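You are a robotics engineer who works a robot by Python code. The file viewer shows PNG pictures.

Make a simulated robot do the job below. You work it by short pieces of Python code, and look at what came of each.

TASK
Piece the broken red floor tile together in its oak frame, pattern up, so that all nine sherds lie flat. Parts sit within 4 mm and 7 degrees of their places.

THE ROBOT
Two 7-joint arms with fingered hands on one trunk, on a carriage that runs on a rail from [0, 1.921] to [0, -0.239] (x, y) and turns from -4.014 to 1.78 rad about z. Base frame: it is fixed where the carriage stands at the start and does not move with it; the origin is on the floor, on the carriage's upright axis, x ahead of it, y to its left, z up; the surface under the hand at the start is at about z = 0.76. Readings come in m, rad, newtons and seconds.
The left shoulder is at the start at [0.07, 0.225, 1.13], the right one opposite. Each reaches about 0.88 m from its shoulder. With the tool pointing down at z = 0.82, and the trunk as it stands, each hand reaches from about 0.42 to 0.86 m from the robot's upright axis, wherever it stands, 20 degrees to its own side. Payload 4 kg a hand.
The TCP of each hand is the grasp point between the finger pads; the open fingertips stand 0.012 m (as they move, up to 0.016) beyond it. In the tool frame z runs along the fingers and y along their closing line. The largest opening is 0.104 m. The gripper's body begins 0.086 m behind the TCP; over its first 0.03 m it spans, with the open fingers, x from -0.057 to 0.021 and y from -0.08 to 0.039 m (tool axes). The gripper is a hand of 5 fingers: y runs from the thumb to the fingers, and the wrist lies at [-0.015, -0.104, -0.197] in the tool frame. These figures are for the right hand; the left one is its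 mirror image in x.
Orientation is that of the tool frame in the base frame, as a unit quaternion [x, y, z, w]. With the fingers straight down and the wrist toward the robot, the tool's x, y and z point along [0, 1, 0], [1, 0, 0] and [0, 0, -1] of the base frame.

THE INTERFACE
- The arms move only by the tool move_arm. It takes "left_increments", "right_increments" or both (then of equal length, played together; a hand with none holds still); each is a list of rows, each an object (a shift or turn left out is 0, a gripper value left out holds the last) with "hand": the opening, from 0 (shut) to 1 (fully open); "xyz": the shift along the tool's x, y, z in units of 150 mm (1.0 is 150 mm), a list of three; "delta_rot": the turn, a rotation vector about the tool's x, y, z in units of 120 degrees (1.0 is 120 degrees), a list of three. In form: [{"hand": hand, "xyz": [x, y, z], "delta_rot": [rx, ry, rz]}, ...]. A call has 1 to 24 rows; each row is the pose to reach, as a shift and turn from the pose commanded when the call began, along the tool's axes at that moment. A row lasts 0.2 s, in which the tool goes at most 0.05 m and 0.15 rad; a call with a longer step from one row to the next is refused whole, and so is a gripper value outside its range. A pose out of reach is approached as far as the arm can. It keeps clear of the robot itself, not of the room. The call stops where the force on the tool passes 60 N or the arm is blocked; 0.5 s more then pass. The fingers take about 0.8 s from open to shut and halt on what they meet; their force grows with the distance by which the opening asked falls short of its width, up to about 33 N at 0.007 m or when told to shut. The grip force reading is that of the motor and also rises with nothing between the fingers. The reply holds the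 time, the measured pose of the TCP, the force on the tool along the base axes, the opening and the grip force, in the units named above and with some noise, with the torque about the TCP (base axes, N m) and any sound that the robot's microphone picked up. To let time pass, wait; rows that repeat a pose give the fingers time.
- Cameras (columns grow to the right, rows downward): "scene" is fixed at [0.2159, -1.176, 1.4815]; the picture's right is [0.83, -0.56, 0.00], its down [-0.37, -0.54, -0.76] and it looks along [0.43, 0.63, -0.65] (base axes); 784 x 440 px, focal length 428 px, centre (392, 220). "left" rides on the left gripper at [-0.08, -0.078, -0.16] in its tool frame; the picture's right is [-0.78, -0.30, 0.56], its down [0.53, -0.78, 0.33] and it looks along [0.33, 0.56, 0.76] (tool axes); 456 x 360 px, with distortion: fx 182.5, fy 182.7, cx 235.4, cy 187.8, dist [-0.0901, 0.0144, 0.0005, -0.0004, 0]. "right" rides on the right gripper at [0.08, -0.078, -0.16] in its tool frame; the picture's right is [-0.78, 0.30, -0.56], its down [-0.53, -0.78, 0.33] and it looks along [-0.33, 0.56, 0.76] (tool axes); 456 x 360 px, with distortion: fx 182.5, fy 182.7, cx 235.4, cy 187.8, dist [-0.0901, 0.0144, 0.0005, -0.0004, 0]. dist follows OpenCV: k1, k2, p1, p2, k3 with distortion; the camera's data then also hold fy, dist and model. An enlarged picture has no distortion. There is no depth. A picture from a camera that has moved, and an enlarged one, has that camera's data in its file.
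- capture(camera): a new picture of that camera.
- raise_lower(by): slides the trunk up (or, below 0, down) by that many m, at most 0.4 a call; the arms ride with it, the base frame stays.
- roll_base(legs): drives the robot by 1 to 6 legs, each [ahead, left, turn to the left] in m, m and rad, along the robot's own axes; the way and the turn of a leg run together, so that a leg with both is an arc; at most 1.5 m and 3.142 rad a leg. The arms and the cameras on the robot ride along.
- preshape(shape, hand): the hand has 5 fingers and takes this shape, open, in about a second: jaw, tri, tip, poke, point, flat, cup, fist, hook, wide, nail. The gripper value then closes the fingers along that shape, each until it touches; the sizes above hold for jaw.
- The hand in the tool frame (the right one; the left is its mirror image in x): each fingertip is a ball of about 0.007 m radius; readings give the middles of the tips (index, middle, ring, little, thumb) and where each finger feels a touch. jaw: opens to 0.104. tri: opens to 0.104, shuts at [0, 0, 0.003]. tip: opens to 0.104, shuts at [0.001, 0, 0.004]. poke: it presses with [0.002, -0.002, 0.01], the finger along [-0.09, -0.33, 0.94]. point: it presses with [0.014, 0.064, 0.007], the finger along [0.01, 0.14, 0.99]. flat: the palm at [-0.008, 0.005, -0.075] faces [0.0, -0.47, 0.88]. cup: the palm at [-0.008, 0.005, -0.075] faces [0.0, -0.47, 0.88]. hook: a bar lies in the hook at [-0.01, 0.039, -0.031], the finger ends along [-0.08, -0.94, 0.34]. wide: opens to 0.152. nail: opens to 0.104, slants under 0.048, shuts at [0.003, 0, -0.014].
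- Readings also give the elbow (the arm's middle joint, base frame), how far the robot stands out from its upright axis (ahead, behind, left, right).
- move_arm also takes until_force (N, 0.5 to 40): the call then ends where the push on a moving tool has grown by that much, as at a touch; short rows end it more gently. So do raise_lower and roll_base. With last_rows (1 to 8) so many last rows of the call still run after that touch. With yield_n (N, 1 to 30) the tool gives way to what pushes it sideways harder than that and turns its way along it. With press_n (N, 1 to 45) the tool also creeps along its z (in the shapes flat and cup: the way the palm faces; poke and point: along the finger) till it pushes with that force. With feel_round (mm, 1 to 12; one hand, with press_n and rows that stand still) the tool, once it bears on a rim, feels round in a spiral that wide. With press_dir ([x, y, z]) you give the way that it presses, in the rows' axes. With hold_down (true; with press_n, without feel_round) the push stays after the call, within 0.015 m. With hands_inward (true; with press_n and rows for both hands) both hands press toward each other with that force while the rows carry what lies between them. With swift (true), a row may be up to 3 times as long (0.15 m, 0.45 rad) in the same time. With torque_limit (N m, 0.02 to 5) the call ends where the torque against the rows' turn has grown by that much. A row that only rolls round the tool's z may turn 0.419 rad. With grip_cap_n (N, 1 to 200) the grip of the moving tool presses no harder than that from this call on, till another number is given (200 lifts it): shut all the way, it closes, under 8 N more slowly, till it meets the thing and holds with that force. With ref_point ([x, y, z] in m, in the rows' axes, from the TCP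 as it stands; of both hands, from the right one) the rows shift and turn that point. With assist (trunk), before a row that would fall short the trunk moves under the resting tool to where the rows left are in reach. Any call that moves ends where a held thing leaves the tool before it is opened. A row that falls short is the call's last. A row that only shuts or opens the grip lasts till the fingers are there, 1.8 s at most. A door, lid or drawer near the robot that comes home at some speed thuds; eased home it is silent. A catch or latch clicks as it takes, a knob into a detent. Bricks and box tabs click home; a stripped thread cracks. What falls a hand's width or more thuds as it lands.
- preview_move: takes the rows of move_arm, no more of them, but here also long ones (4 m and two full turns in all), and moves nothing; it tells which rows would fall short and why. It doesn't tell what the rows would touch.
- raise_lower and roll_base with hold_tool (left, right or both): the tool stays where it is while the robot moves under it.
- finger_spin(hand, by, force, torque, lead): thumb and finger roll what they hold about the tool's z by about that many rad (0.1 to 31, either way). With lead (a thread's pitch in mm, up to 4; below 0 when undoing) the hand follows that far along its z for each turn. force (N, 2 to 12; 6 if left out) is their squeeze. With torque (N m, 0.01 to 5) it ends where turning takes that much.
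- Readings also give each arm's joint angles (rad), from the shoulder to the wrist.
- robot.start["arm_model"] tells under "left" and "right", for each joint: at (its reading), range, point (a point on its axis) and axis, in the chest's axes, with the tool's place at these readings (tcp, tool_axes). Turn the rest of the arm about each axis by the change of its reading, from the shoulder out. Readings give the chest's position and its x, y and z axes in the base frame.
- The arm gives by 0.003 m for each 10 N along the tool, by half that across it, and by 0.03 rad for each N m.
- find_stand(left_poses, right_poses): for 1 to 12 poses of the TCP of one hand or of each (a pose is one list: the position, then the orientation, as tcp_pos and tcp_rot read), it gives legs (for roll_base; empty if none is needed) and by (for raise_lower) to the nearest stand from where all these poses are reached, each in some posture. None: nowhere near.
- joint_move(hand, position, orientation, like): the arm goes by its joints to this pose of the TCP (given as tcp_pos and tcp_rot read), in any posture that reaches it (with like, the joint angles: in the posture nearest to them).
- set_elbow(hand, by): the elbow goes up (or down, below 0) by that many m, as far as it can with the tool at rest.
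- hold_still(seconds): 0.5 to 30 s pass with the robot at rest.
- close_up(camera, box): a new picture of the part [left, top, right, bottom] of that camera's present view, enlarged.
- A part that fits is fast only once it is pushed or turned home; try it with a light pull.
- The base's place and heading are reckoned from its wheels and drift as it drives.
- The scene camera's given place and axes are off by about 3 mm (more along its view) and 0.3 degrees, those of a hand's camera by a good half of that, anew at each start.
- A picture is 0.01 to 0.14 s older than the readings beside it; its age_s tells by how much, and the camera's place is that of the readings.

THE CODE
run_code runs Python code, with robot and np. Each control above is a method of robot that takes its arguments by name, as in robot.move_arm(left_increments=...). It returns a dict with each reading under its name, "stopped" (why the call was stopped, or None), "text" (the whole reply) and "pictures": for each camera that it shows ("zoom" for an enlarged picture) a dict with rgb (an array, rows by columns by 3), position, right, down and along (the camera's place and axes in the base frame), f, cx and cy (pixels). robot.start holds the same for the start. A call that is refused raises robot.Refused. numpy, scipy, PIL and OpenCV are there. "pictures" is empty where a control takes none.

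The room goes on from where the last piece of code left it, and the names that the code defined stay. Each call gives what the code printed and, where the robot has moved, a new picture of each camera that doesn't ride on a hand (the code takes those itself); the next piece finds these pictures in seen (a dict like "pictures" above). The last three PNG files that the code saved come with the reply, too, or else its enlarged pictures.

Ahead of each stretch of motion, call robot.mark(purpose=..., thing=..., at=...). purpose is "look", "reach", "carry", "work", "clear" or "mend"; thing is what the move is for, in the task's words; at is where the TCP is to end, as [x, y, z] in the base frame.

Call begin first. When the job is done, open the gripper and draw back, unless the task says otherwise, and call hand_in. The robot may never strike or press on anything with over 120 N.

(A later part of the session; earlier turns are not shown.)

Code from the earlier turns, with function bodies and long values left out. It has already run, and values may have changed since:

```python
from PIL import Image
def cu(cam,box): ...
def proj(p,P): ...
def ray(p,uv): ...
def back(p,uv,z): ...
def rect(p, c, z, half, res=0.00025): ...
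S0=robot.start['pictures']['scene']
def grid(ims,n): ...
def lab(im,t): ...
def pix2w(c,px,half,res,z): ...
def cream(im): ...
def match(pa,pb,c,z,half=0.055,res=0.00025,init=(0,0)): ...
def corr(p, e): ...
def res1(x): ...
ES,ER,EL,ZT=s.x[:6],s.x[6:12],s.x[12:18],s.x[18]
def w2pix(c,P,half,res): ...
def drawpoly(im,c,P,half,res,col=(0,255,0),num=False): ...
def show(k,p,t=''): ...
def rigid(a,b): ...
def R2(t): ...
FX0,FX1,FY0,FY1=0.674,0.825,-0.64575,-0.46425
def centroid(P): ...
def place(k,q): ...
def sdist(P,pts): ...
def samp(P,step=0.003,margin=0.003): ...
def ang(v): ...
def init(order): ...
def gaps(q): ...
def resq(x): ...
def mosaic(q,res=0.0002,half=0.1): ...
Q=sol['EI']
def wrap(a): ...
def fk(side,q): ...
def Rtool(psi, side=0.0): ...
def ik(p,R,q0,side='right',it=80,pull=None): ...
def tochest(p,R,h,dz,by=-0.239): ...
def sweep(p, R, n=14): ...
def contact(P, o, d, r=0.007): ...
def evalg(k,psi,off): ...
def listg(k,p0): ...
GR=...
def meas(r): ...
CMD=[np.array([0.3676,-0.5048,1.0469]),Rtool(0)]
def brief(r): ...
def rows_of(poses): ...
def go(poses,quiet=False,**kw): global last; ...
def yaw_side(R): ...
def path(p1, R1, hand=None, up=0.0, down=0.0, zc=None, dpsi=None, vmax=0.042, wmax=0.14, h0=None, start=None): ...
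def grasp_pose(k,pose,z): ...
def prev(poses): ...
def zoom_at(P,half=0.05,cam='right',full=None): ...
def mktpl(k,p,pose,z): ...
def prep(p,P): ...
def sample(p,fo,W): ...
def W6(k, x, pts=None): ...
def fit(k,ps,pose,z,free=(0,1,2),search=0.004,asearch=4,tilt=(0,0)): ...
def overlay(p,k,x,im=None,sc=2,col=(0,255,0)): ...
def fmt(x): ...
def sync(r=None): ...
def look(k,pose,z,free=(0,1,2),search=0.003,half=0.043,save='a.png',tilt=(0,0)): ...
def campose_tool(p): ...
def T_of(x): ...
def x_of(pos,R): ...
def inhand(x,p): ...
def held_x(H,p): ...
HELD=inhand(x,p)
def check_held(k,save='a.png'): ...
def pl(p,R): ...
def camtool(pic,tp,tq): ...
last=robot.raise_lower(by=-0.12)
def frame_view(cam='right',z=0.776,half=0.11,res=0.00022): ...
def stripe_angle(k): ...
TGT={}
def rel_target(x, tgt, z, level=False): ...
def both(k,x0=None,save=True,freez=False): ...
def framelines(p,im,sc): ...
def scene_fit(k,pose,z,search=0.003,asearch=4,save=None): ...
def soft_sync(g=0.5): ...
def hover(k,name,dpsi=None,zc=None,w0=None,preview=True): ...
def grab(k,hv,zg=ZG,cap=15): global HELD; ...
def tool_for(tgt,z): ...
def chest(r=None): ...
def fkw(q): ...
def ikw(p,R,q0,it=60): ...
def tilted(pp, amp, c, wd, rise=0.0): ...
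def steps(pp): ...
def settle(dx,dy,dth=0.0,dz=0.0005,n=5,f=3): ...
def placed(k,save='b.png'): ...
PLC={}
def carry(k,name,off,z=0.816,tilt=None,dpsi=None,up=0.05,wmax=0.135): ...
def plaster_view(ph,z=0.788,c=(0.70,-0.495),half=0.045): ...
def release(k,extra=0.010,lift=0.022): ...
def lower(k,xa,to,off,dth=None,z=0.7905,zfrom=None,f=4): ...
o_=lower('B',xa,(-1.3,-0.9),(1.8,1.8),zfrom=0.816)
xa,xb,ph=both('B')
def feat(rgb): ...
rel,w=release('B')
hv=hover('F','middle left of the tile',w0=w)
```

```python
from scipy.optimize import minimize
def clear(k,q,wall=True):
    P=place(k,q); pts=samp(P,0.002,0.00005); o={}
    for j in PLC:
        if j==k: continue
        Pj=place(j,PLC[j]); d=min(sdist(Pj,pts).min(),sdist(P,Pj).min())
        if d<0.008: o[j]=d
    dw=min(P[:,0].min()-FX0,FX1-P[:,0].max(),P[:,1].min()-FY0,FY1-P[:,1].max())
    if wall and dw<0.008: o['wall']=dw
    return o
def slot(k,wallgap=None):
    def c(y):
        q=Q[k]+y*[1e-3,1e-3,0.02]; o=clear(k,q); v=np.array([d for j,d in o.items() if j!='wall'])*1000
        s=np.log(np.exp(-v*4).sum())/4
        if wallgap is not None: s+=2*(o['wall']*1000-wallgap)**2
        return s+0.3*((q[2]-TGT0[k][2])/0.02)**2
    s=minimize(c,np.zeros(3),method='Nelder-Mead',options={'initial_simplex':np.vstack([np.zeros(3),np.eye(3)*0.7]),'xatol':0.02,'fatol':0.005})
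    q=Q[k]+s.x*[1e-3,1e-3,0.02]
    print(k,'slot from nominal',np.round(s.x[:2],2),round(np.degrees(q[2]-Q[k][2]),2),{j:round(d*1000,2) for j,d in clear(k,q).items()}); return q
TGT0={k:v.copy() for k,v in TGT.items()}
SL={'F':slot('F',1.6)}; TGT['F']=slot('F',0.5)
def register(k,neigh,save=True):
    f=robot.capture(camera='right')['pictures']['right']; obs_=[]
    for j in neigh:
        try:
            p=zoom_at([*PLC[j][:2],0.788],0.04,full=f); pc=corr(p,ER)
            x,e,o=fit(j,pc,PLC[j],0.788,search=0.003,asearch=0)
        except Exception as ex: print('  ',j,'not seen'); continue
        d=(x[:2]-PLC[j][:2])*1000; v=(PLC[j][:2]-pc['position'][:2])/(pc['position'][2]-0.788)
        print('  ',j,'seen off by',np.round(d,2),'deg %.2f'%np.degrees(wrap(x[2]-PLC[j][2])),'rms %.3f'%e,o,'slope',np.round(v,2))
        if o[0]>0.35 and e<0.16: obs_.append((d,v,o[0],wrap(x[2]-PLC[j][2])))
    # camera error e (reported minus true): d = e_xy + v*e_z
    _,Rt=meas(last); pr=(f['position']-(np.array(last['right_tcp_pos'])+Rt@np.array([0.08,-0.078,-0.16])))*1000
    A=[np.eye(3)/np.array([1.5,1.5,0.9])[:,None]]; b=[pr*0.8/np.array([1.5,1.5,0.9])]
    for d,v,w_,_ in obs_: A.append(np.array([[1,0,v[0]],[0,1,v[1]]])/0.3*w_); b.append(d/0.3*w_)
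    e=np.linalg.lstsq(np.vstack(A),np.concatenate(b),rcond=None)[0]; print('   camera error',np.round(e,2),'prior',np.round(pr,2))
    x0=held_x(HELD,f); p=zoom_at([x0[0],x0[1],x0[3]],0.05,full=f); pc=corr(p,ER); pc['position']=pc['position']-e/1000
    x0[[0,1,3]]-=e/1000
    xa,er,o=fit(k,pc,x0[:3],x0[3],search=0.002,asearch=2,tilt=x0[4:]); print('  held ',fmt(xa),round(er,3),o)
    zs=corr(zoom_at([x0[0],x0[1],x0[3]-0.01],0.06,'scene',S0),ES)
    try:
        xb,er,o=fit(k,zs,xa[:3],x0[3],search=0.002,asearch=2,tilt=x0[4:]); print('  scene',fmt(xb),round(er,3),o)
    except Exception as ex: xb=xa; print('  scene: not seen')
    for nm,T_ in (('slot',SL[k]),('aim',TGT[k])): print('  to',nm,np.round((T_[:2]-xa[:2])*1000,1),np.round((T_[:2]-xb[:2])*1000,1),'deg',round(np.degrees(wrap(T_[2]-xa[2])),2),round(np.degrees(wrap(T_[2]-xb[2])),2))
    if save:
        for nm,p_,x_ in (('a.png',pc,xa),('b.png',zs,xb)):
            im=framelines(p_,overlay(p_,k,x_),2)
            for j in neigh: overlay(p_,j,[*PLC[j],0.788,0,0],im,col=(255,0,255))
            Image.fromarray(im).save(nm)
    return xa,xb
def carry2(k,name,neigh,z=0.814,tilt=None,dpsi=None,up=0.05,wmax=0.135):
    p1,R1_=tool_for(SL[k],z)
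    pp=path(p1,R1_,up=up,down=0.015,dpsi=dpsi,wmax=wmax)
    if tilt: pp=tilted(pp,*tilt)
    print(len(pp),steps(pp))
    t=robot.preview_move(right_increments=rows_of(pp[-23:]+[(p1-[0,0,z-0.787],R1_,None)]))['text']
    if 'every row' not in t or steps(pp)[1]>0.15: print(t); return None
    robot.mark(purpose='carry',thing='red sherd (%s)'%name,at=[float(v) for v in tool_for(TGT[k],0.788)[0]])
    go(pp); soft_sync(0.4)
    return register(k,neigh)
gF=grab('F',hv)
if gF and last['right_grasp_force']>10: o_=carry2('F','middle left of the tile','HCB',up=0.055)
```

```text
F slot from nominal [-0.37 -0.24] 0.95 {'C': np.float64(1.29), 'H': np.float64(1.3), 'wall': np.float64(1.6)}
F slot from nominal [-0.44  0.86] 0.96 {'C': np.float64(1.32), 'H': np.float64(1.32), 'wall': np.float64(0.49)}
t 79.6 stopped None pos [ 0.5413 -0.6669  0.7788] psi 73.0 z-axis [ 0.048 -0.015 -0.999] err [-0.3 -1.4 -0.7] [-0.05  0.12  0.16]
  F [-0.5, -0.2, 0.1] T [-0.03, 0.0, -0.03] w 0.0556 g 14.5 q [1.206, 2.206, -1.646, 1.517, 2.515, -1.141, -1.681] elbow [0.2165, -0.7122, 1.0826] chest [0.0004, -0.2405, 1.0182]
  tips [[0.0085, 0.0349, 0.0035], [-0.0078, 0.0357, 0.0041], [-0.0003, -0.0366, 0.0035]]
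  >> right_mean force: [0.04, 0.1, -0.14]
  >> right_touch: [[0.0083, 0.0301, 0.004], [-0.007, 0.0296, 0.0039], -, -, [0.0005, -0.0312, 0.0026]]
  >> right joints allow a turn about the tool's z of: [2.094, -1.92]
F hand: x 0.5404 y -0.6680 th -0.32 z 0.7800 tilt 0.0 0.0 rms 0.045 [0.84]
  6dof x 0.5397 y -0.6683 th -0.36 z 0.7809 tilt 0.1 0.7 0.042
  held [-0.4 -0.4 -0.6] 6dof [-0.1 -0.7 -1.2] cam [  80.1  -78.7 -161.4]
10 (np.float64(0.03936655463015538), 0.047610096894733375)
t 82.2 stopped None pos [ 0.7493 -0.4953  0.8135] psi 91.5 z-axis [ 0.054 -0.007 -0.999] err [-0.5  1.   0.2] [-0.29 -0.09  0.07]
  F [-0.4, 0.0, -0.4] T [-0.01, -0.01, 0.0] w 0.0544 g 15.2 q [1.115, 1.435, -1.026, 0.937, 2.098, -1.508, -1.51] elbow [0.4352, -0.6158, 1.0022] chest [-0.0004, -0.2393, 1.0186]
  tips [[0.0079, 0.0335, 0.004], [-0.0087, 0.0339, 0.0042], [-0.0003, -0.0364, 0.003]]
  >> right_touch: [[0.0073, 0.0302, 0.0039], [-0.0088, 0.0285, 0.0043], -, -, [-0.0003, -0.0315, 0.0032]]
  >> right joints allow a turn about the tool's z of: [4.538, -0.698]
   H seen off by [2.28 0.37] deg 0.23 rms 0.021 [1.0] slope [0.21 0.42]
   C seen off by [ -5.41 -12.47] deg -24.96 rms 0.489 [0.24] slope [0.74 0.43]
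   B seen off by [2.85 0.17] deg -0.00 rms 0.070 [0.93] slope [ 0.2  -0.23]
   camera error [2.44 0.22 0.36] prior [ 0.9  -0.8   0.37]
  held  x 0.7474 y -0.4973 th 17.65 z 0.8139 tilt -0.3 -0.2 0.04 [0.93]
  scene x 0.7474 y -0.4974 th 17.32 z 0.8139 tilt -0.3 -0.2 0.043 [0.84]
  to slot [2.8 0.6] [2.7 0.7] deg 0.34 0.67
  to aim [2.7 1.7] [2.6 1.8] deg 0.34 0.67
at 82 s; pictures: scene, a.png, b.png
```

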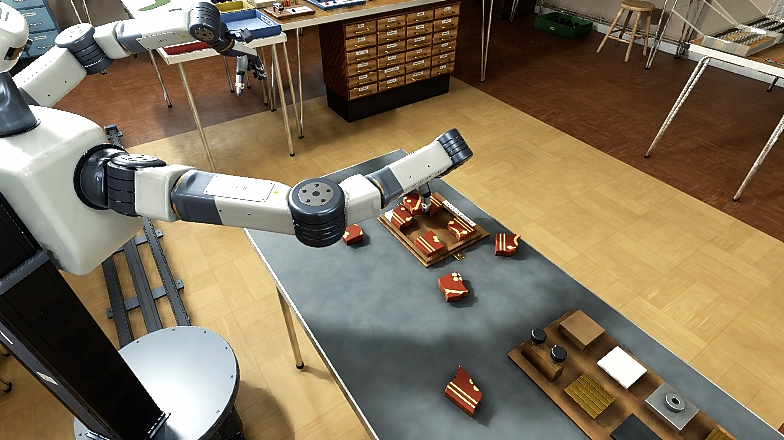

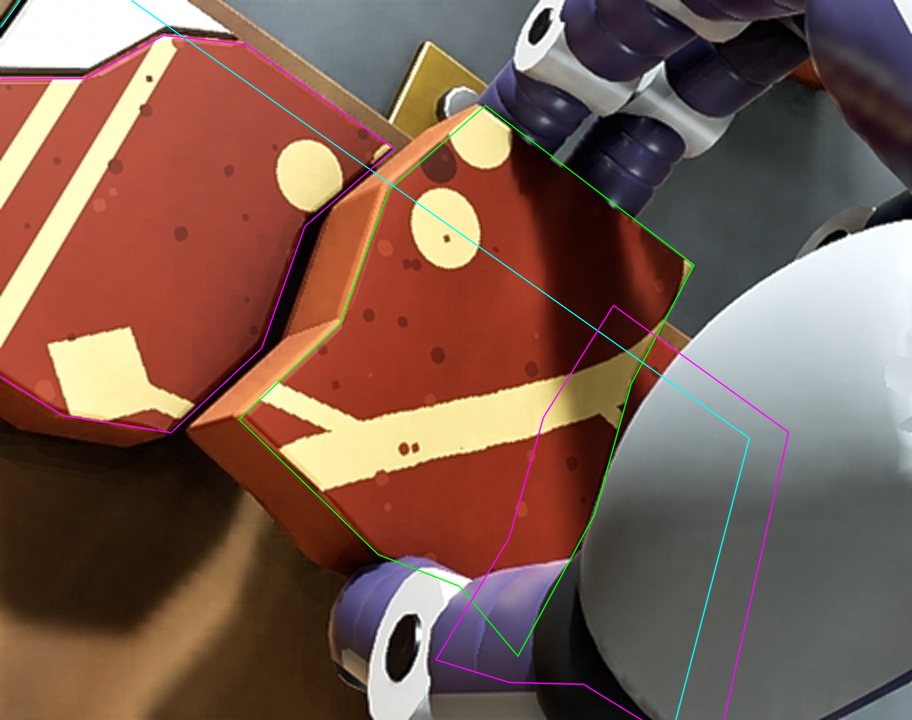

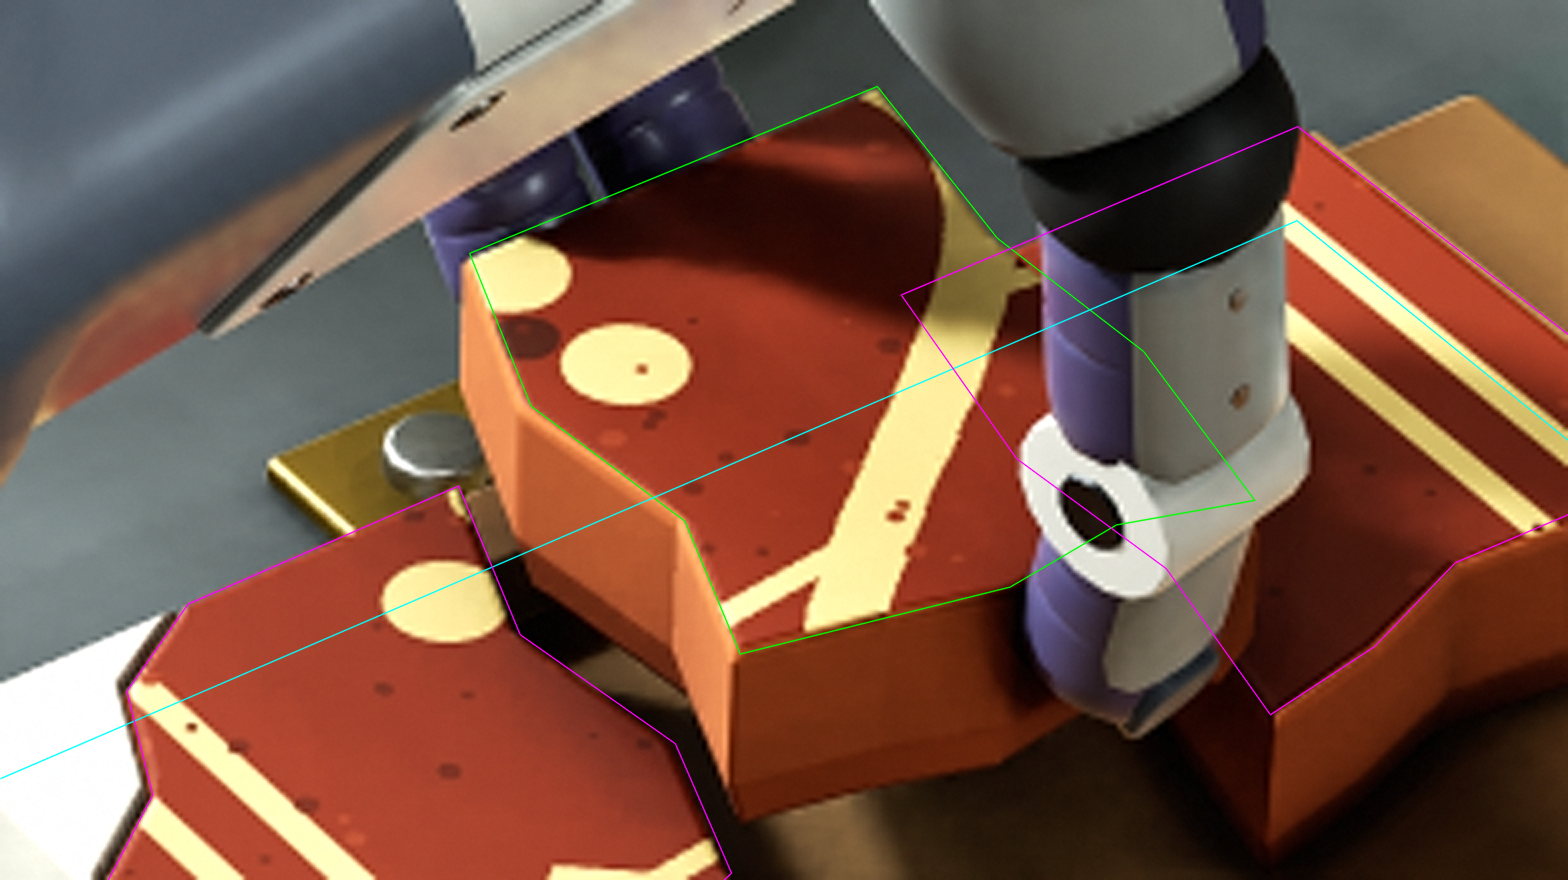

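```python
def insert(k,neigh,xa,d,dth,z=0.7905,f=4,zmid=0.8105):
    tg=np.array([xa[0]+d[0]/1000,xa[1]+d[1]/1000,xa[2]+np.radians(dth)])
    zm=min(zmid,xa[3]); pa,Ra=rel_target(xa,tg,zm)
    pp=[((CMD[0]+pa)/2+(pa-CMD[0])*[0.25,0.25,0],Ra,None),(pa,Ra,None)]
    n=int(np.ceil((zm-z)/0.004))
    pp+=[(pa-[0,0,(zm-z)*i/n],Ra,None) for i in range(1,n+1)]
    go(pp,until_force=f)
    return register(k,neigh)
xa,xb=o_
o_=insert('F','HB',xa,(2.75,0.65),0.4)
```

```text
t 84.3 stopped None pos [ 0.7517 -0.4962  0.7912] psi 91.7 z-axis [ 0.058 -0.009 -0.998] err [-0.6 -1.   1.2] [-0.29 -0.29 -0.13]
  F [-0.7, 0.3, -0.4] T [0.03, 0.01, 0.01] w 0.0543 g 14.5 q [1.066, 1.421, -1.035, 0.915, 2.124, -1.468, -1.555] elbow [0.4392, -0.6098, 0.993] chest [-0.0004, -0.2395, 1.0186]
  tips [[0.0093, 0.0341, 0.0045], [-0.0084, 0.0346, 0.004], [-0.0003, -0.0364, 0.003]]
  >> right_touch: [[0.0091, 0.0297, 0.0044], [-0.0071, 0.0296, 0.0041], -, -, [0.0, -0.0319, 0.0026]]
  >> right joints allow a turn about the tool's z of: [4.538, -0.698]
   H seen off by [1.71 0.42] deg 0.11 rms 0.014 [1.0] slope [0.23 0.49]
   B seen off by [1.97 0.88] deg -0.19 rms 0.068 [0.88] slope [ 0.22 -0.27]
   camera error [ 1.96  0.72 -0.71] prior [ 1.02 -0.18 -1.34]
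  held  x 0.7499 y -0.4980 th 18.35 z 0.7909 tilt -0.4 -0.4 0.041 [0.92]
  scene x 0.7498 y -0.4980 th 18.24 z 0.7909 tilt -0.4 -0.4 0.139 [0.88]
  to slot [0.3 1.3] [0.4 1.3] deg -0.36 -0.26
  to aim [0.2 2.4] [0.3 2.4] deg -0.36 -0.25
at 84 s; pictures: scene, a.png, b.png
```

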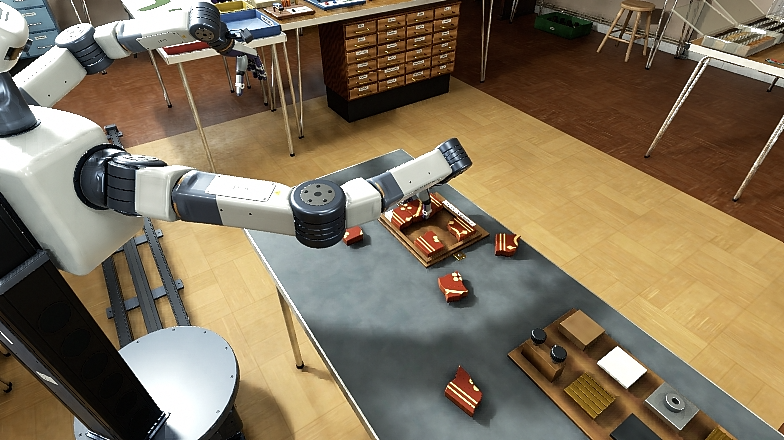

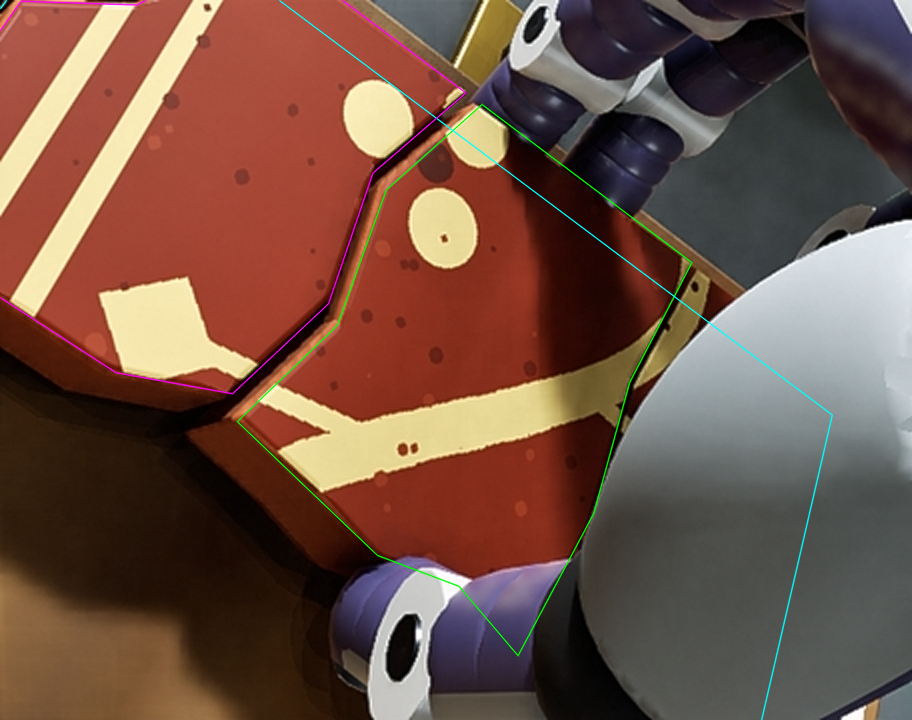

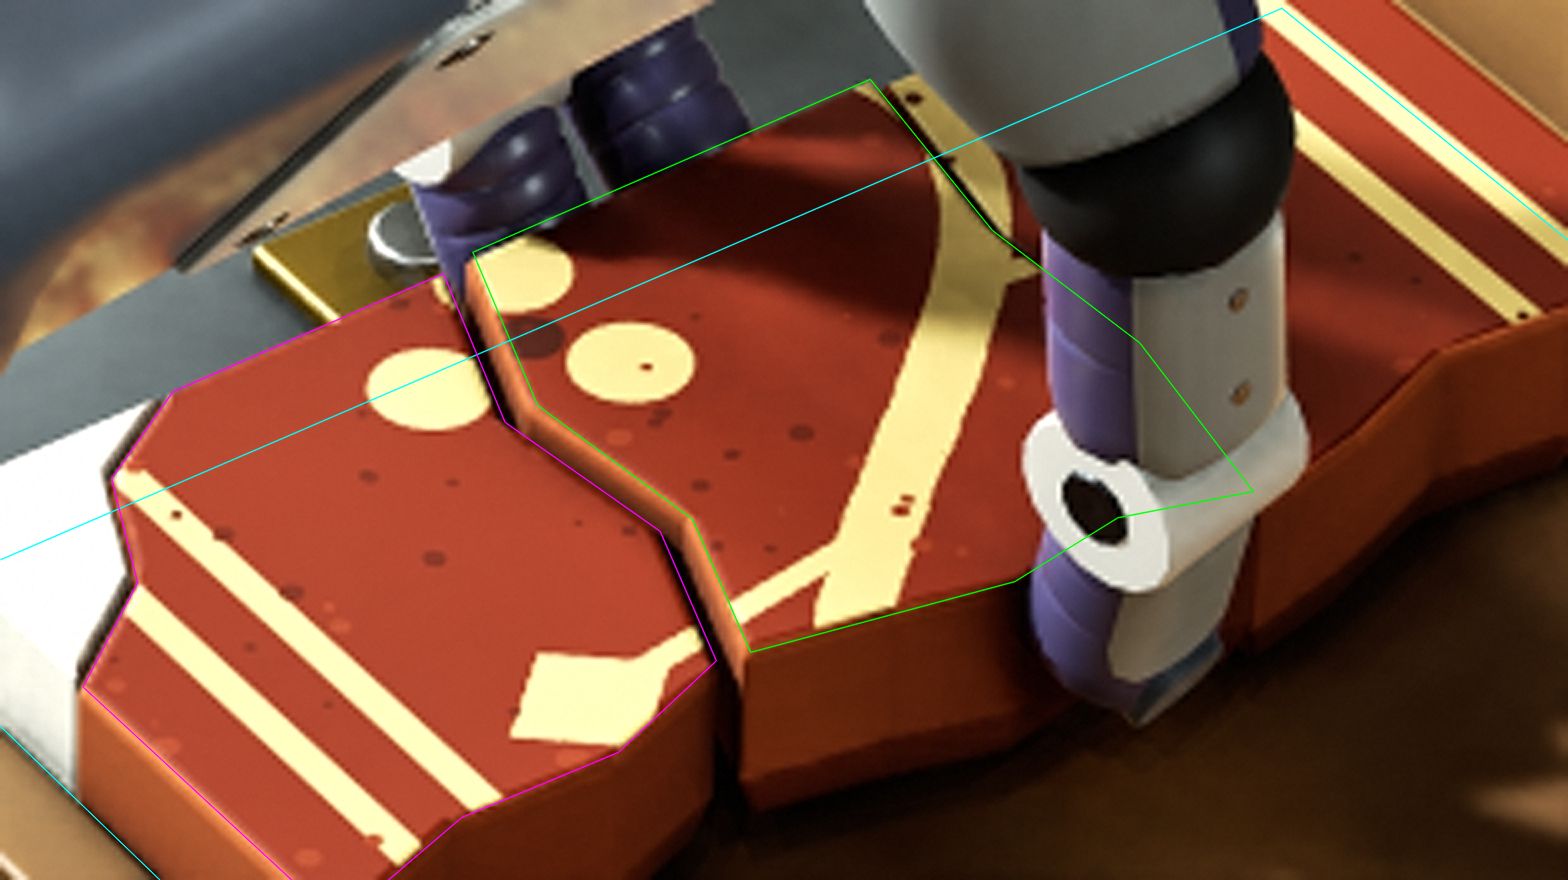

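```python
settle(0.2,2.5,-0.2,dz=0.001)
o_=register('F','HB')
```

```text
t 86.2 stopped stopped in row 7 (right hand): the force on the tool changed by as much as was asked; the commanded pose now lies on the row's line, as far along as the tool got pos [ 0.7539 -0.4939  0.7876] psi 91.7 z-axis [ 0.058 -0.003 -0.998] err [0. 0. 0.] [0. 0. 0.]
  F [-0.3, -0.4, 1.0] T [0.04, -0.01, -0.03] w 0.0543 g 15.3 q [1.063, 1.417, -1.033, 0.915, 2.128, -1.464, -1.555] elbow [0.4386, -0.6092, 0.9934] chest [-0.0006, -0.2394, 1.0185]
  tips [[0.0093, 0.0341, 0.0045], [-0.0084, 0.0346, 0.004], [-0.0003, -0.0364, 0.003]]
  >> right_touch: [[0.0103, 0.0302, 0.0047], [-0.0074, 0.0291, 0.0049], -, -, [0.0016, -0.0326, 0.0034]]
  >> right joints allow a turn about the tool's z of: [4.538, -0.698]
  >> stopped in row 7 (right hand): the force on the tool changed by as much as was asked; the commanded pose now lies on the row's line, as far along as the tool got
   H seen off by [0.92 1.43] deg 0.02 rms 0.042 [1.0] slope [0.23 0.47]
   B seen off by [1.08 0.73] deg -0.33 rms 0.077 [0.85] slope [ 0.23 -0.28]
   camera error [0.59 0.89 1.5 ] prior [-2.31  0.47  3.13]
  held  x 0.7503 y -0.4958 th 18.25 z 0.7894 tilt -0.2 -0.4 0.04 [0.92]
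  scene x 0.7500 y -0.4957 th 18.17 z 0.7894 tilt -0.2 -0.4 0.147 [0.84]
  to slot [-0.2 -0.9] [ 0.1 -1. ] deg -0.27 -0.19
  to aim [-0.3  0.2] [0.  0.1] deg -0.26 -0.18
at 86 s; pictures: scene, a.png, b.png
```

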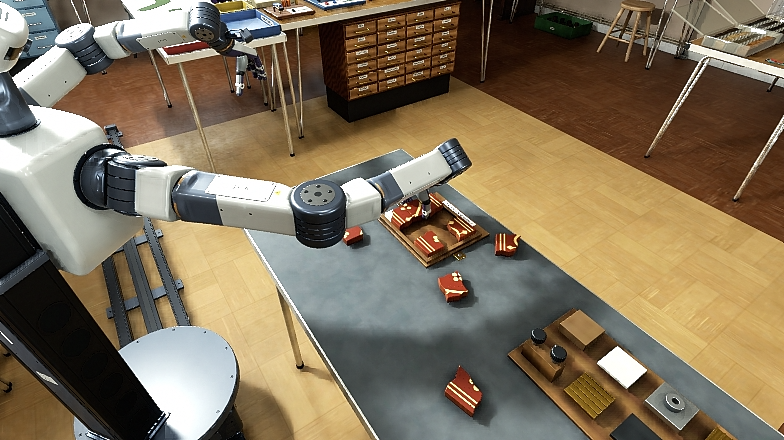

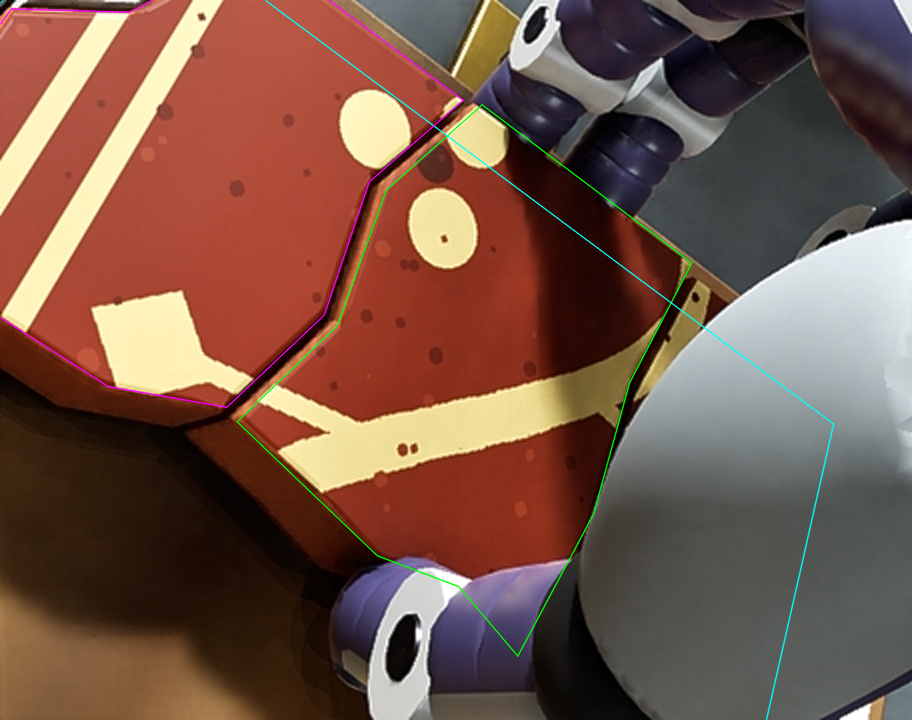

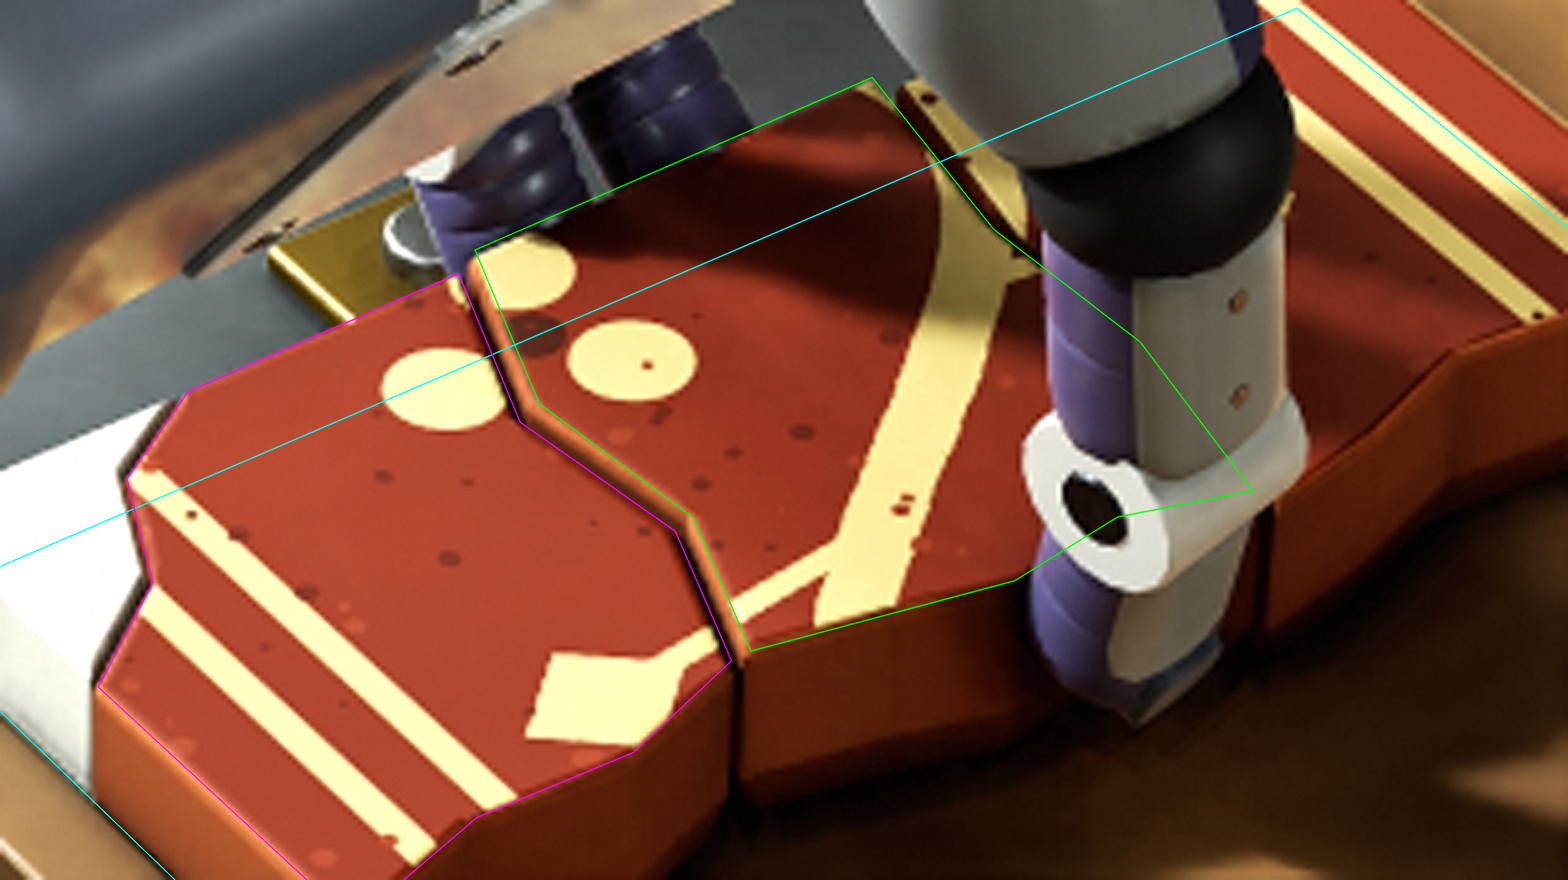

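```python
rel,w=release('F'); go(rel)
hv=hover('D','middle right of the tile',w0=w,dpsi=-np.pi)
if hv:
    for k in 'CAHBF':
        try: placed(k,'b.png' if k=='F' else None)
        except Exception as ex: print(k,'hidden')
```

```text
t 88.0 stopped None pos [ 0.7511 -0.4935  0.8119] psi 91.8 z-axis [ 0.058 -0.003 -0.998] err [-2.8  0.4  2.3] [-0.    0.    0.11]
  F [-0.7, -0.3, -0.8] T [0.0, 0.0, -0.01] w 0.0719 g 0.0 q [1.107, 1.422, -1.007, 0.925, 2.089, -1.51, -1.518] elbow [0.4404, -0.611, 0.9979] chest [-0.0008, -0.2393, 1.0186]
  tips [[0.0089, 0.0432, 0.0036], [-0.0074, 0.0422, 0.004], [0.0003, -0.0445, 0.0028]]
  >> right joints allow a turn about the tool's z of: [4.538, -0.698]
t 94.3 stopped None pos [ 0.5742 -0.4672  0.8059] psi -90.0 z-axis [ 0.004 -0.002 -1.   ] err [-1.1  0.4  0.7] [-0.12 -0.23  0.22]
  F [0.3, 0.4, 0.6] T [0.06, -0.02, -0.04] w 0.075 g 0.1 q [-0.089, 1.712, -0.054, 2.079, 1.344, -1.963, 2.679] elbow [0.4079, -0.6371, 1.0634] chest [-0.0002, -0.2394, 1.0181]
  tips [[0.0087, 0.0436, 0.0037], [-0.0079, 0.0446, 0.0039], [-0.0003, -0.0455, 0.0031]]
  >> right joints allow a turn about the tool's z of: [0.349, -6.283]
D hand: x 0.5703 y -0.4676 th 0.27 z 0.7800 tilt 0.0 0.0 rms 0.035 [1.0]
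  scene: x 0.5717 y -0.4673 th 0.04 z 0.7800 tilt 0.0 0.0 0.034 [0.76]  model [ 0.5718 -0.4676  0.    ]
  delta mm [ -0.    0.5 -28.1] cam [  78.3  -76.8 -161.9] cam-cmd [-0.9 -0.7  1.7]
C placed x 0.7985 y -0.4953 th -250.91 z 0.7880 tilt 0.0 0.0 0.023 [1.0] from aim [-0.8 -0.7] from nominal [0.3 0.7] -0.0
A placed x 0.8010 y -0.6143 th -146.83 z 0.7880 tilt 0.0 0.0 0.098 [1.0] from aim [0.1 1.1] from nominal [ 1.  -0.2] -0.3
H placed x 0.7020 y -0.4977 th 102.52 z 0.7880 tilt 0.0 0.0 0.013 [1.0] from aim [-0.2  0. ] from nominal [-0.8  0.2] 0.3
B placed x 0.7009 y -0.6161 th 132.48 z 0.7880 tilt 0.0 0.0 0.071 [1.0] from aim [-0.1 -0.3] from nominal [-1.  -1.8] -0.0
F placed x 0.7498 y -0.4962 th 18.52 z 0.7880 tilt 0.0 0.0 0.03 [1.0] from aim [-0.3 -0.6] from nominal [-0.7  0.2] 0.5
at 94 s; pictures: scene, a.png, b.png
```

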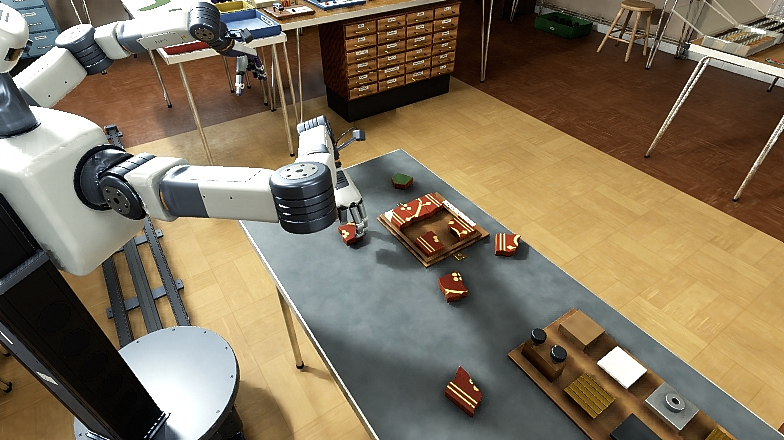

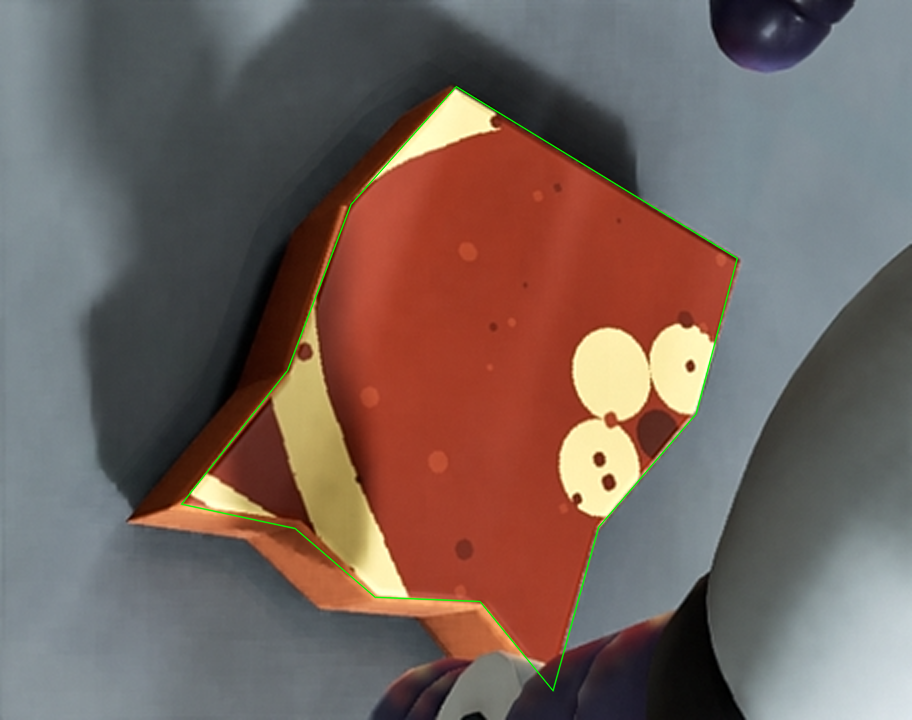

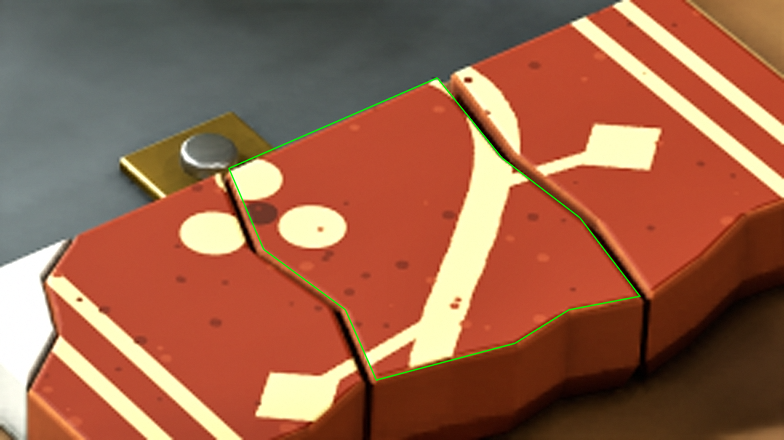

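```python
SL['D']=slot('D',1.6); TGT['D']=slot('D',0.5)
gD=grab('D',hv)
if gD and last['right_grasp_force']>10: o_=carry2('D','middle right of the tile','ACFH',up=0.06)
```

```text
D slot from nominal [0.36 0.15] -0.01 {'A': np.float64(1.13), 'B': np.float64(1.1), 'wall': np.float64(1.58)}
D slot from nominal [-0.03 -0.94] -0.04 {'A': np.float64(1.19), 'B': np.float64(1.19), 'wall': np.float64(0.48)}
t 96.7 stopped None pos [ 0.573  -0.4673  0.7797] psi -90.0 z-axis [-0.004  0.002 -1.   ] err [-1.7 -0.4  1.2] [0.14 0.06 0.05]
  F [0.2, 0.1, -0.9] T [-0.04, 0.01, 0.01] w 0.051 g 14.9 q [-0.251, 1.794, -0.044, 2.066, 1.368, -1.798, 2.726] elbow [0.4153, -0.6242, 1.0882] chest [0.0001, -0.2405, 1.0222]
  tips [[0.0094, 0.0327, 0.0045], [-0.0082, 0.0327, 0.0034], [0.0002, -0.0337, 0.0029]]
  >> right_mean force: [-0.06, 0.01, 0.0]
  >> right_touch: [[0.0088, 0.0279, 0.0037], [-0.0077, 0.0278, 0.0044], -, -, [0.0024, -0.029, 0.0031]]
  >> right joints allow a turn about the tool's z of: [0.349, -6.283]
D hand: x 0.5718 y -0.4683 th -1.26 z 0.7800 tilt 0.0 0.0 rms 0.037 [0.96]
  6dof x 0.5726 y -0.4676 th -1.37 z 0.7816 tilt 0.4 -0.4 0.03
  held [-2.4  0.8 -0.7] 6dof [-1.7  0.2 -2. ] cam [  79.9  -77.6 -160.5]
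9 (np.float64(0.04067431823116863), 0.0021818132074263082)
t 98.9 stopped None pos [ 0.7527 -0.6174  0.8143] psi -89.5 z-axis [-0.002  0.004 -1.   ] err [-1.3 -1.6  1. ] [ 0.01 -0.04 -0.17]
  F [-0.6, -0.3, -1.2] T [0.02, -0.01, -0.04] w 0.0499 g 14.6 q [-0.576, 1.93, 0.091, 1.215, 1.447, -1.47, 2.011] elbow [0.4441, -0.5867, 1.1111] chest [0.0009, -0.24, 1.0192]
  tips [[0.0091, 0.0316, 0.0043], [-0.0088, 0.0319, 0.0042], [0.0002, -0.0337, 0.0029]]
  >> right_touch: [[0.0092, 0.0283, 0.0042], [-0.0093, 0.0268, 0.0036], -, -, [0.0022, -0.0292, 0.0033]]
  >> right joints allow a turn about the tool's z of: [0.698, -2.967]
   A seen off by [ 1.95 -0.93] deg 0.06 rms 0.098 [1.0] slope [-0.18 -0.39]
   C seen off by [1.76 0.02] deg 0.04 rms 0.064 [0.86] slope [-0.19  0.24]
   F seen off by [ 1.15 -0.12] deg 0.10 rms 0.160 [0.67] slope [-0.45  0.24]
   H seen off by [ 0.96 -0.14] deg 0.06 rms 0.100 [0.55] slope [-0.71  0.23]
   camera error [ 2.07 -0.38  1.31] prior [ 2.4  -0.3   1.05]
  held  x 0.7520 y -0.6179 th -1.79 z 0.8146 tilt -0.1 -0.0 0.037 [0.97]
  scene x 0.7525 y -0.6178 th -2.32 z 0.8146 tilt -0.1 -0.0 0.158 [0.65]
  to slot [-0.3  1.3] [-0.8  1.2] deg 1.0 1.53
  to aim [-0.7  0.2] [-1.2  0.1] deg 0.97 1.5
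at 99 s; pictures: scene, a.png, b.png
```

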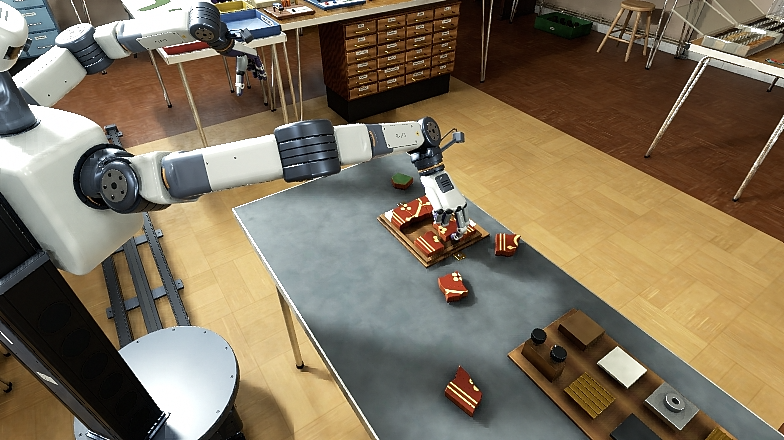

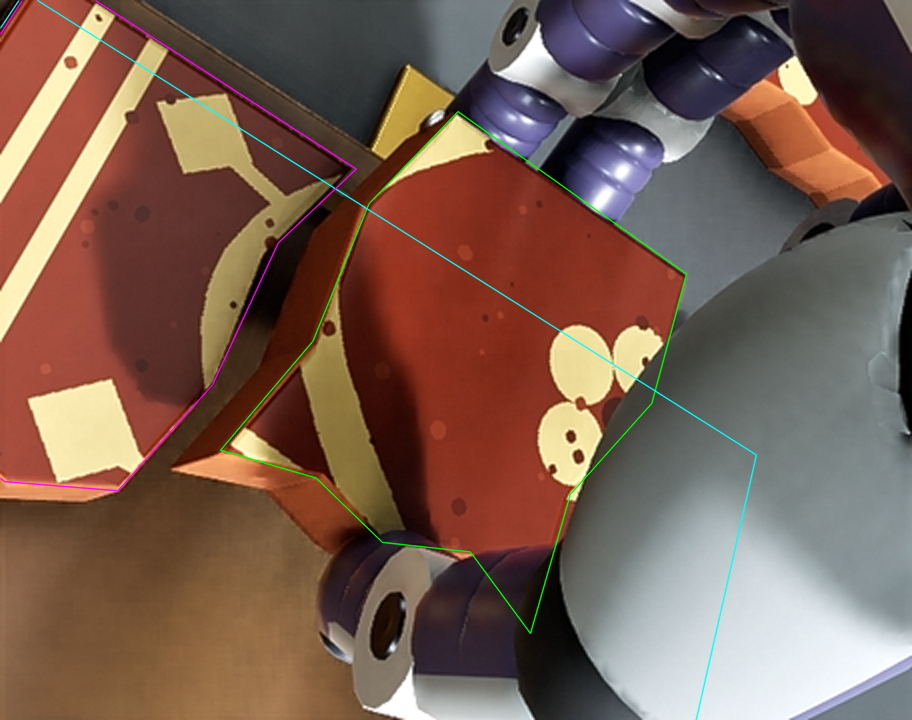

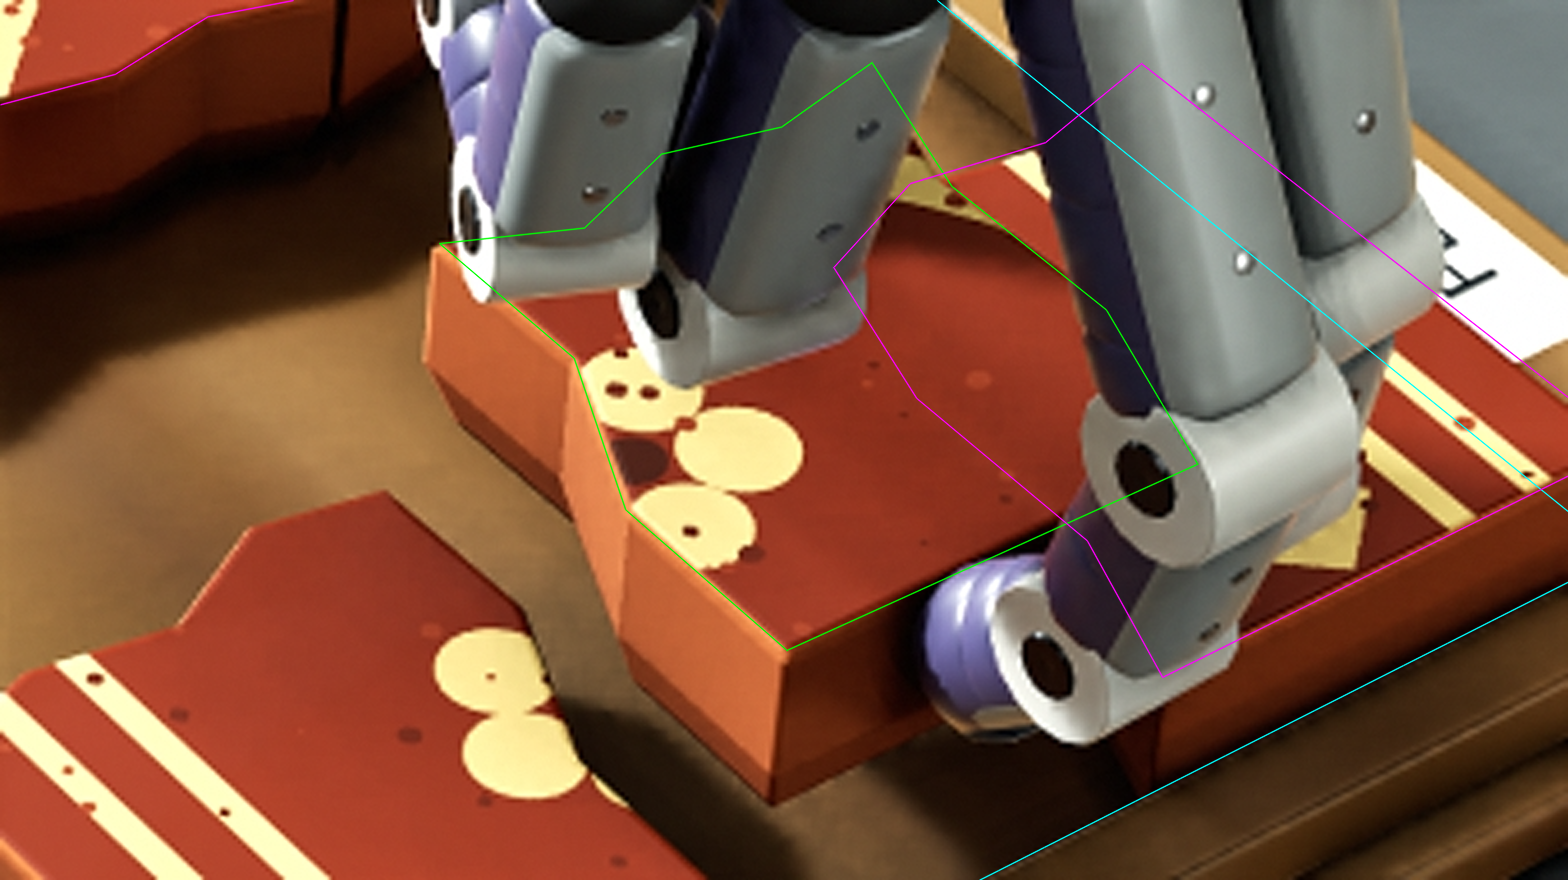

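```python
xa,xb=o_
o_=insert('D','ACF',xa,(-0.35,1.3),1.05)
```

```text
t 101.1 stopped None pos [ 0.7518 -0.6137  0.7894] psi -88.5 z-axis [-0.002  0.002 -1.   ] err [-1.3  1.4 -0.2] [-0.11 -0.03 -0.12]
  F [0.9, -0.5, -1.1] T [-0.03, -0.03, -0.01] w 0.0495 g 14.7 q [-0.635, 1.918, 0.103, 1.23, 1.436, -1.419, 2.04] elbow [0.4419, -0.5847, 1.1042] chest [0.0011, -0.2399, 1.0192]
  tips [[0.0091, 0.0316, 0.0043], [-0.0088, 0.0319, 0.0042], [-0.0016, -0.0338, 0.0031]]
  >> right_touch: [[0.0091, 0.0288, 0.0048], [-0.009, 0.0279, 0.0041], -, -, [0.0002, -0.0291, 0.0025]]
  >> right joints allow a turn about the tool's z of: [0.698, -1.396]
   A seen off by [-0.18  0.35] deg 0.09 rms 0.095 [1.0] slope [-0.18 -0.48]
   C seen off by [-0.39  0.69] deg 0.11 rms 0.077 [0.82] slope [-0.2   0.26]
   F seen off by [-0.83  0.45] deg -0.08 rms 0.167 [0.6] slope [-0.5   0.25]
   camera error [-0.2   0.48  0.22] prior [ 0.53 -1.94 -0.2 ]
  held  x 0.7509 y -0.6162 th -0.15 z 0.7894 tilt -0.0 0.0 0.066 [0.98]
  scene x 0.7512 y -0.6154 th 1.31 z 0.7894 tilt -0.0 0.0 0.184 [0.63]
  to slot [ 0.8 -0.4] [ 0.5 -1.2] deg -0.64 -2.1
  to aim [ 0.4 -1.5] [ 0.1 -2.3] deg -0.67 -2.13
at 101 s; pictures: scene, a.png, b.png
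```

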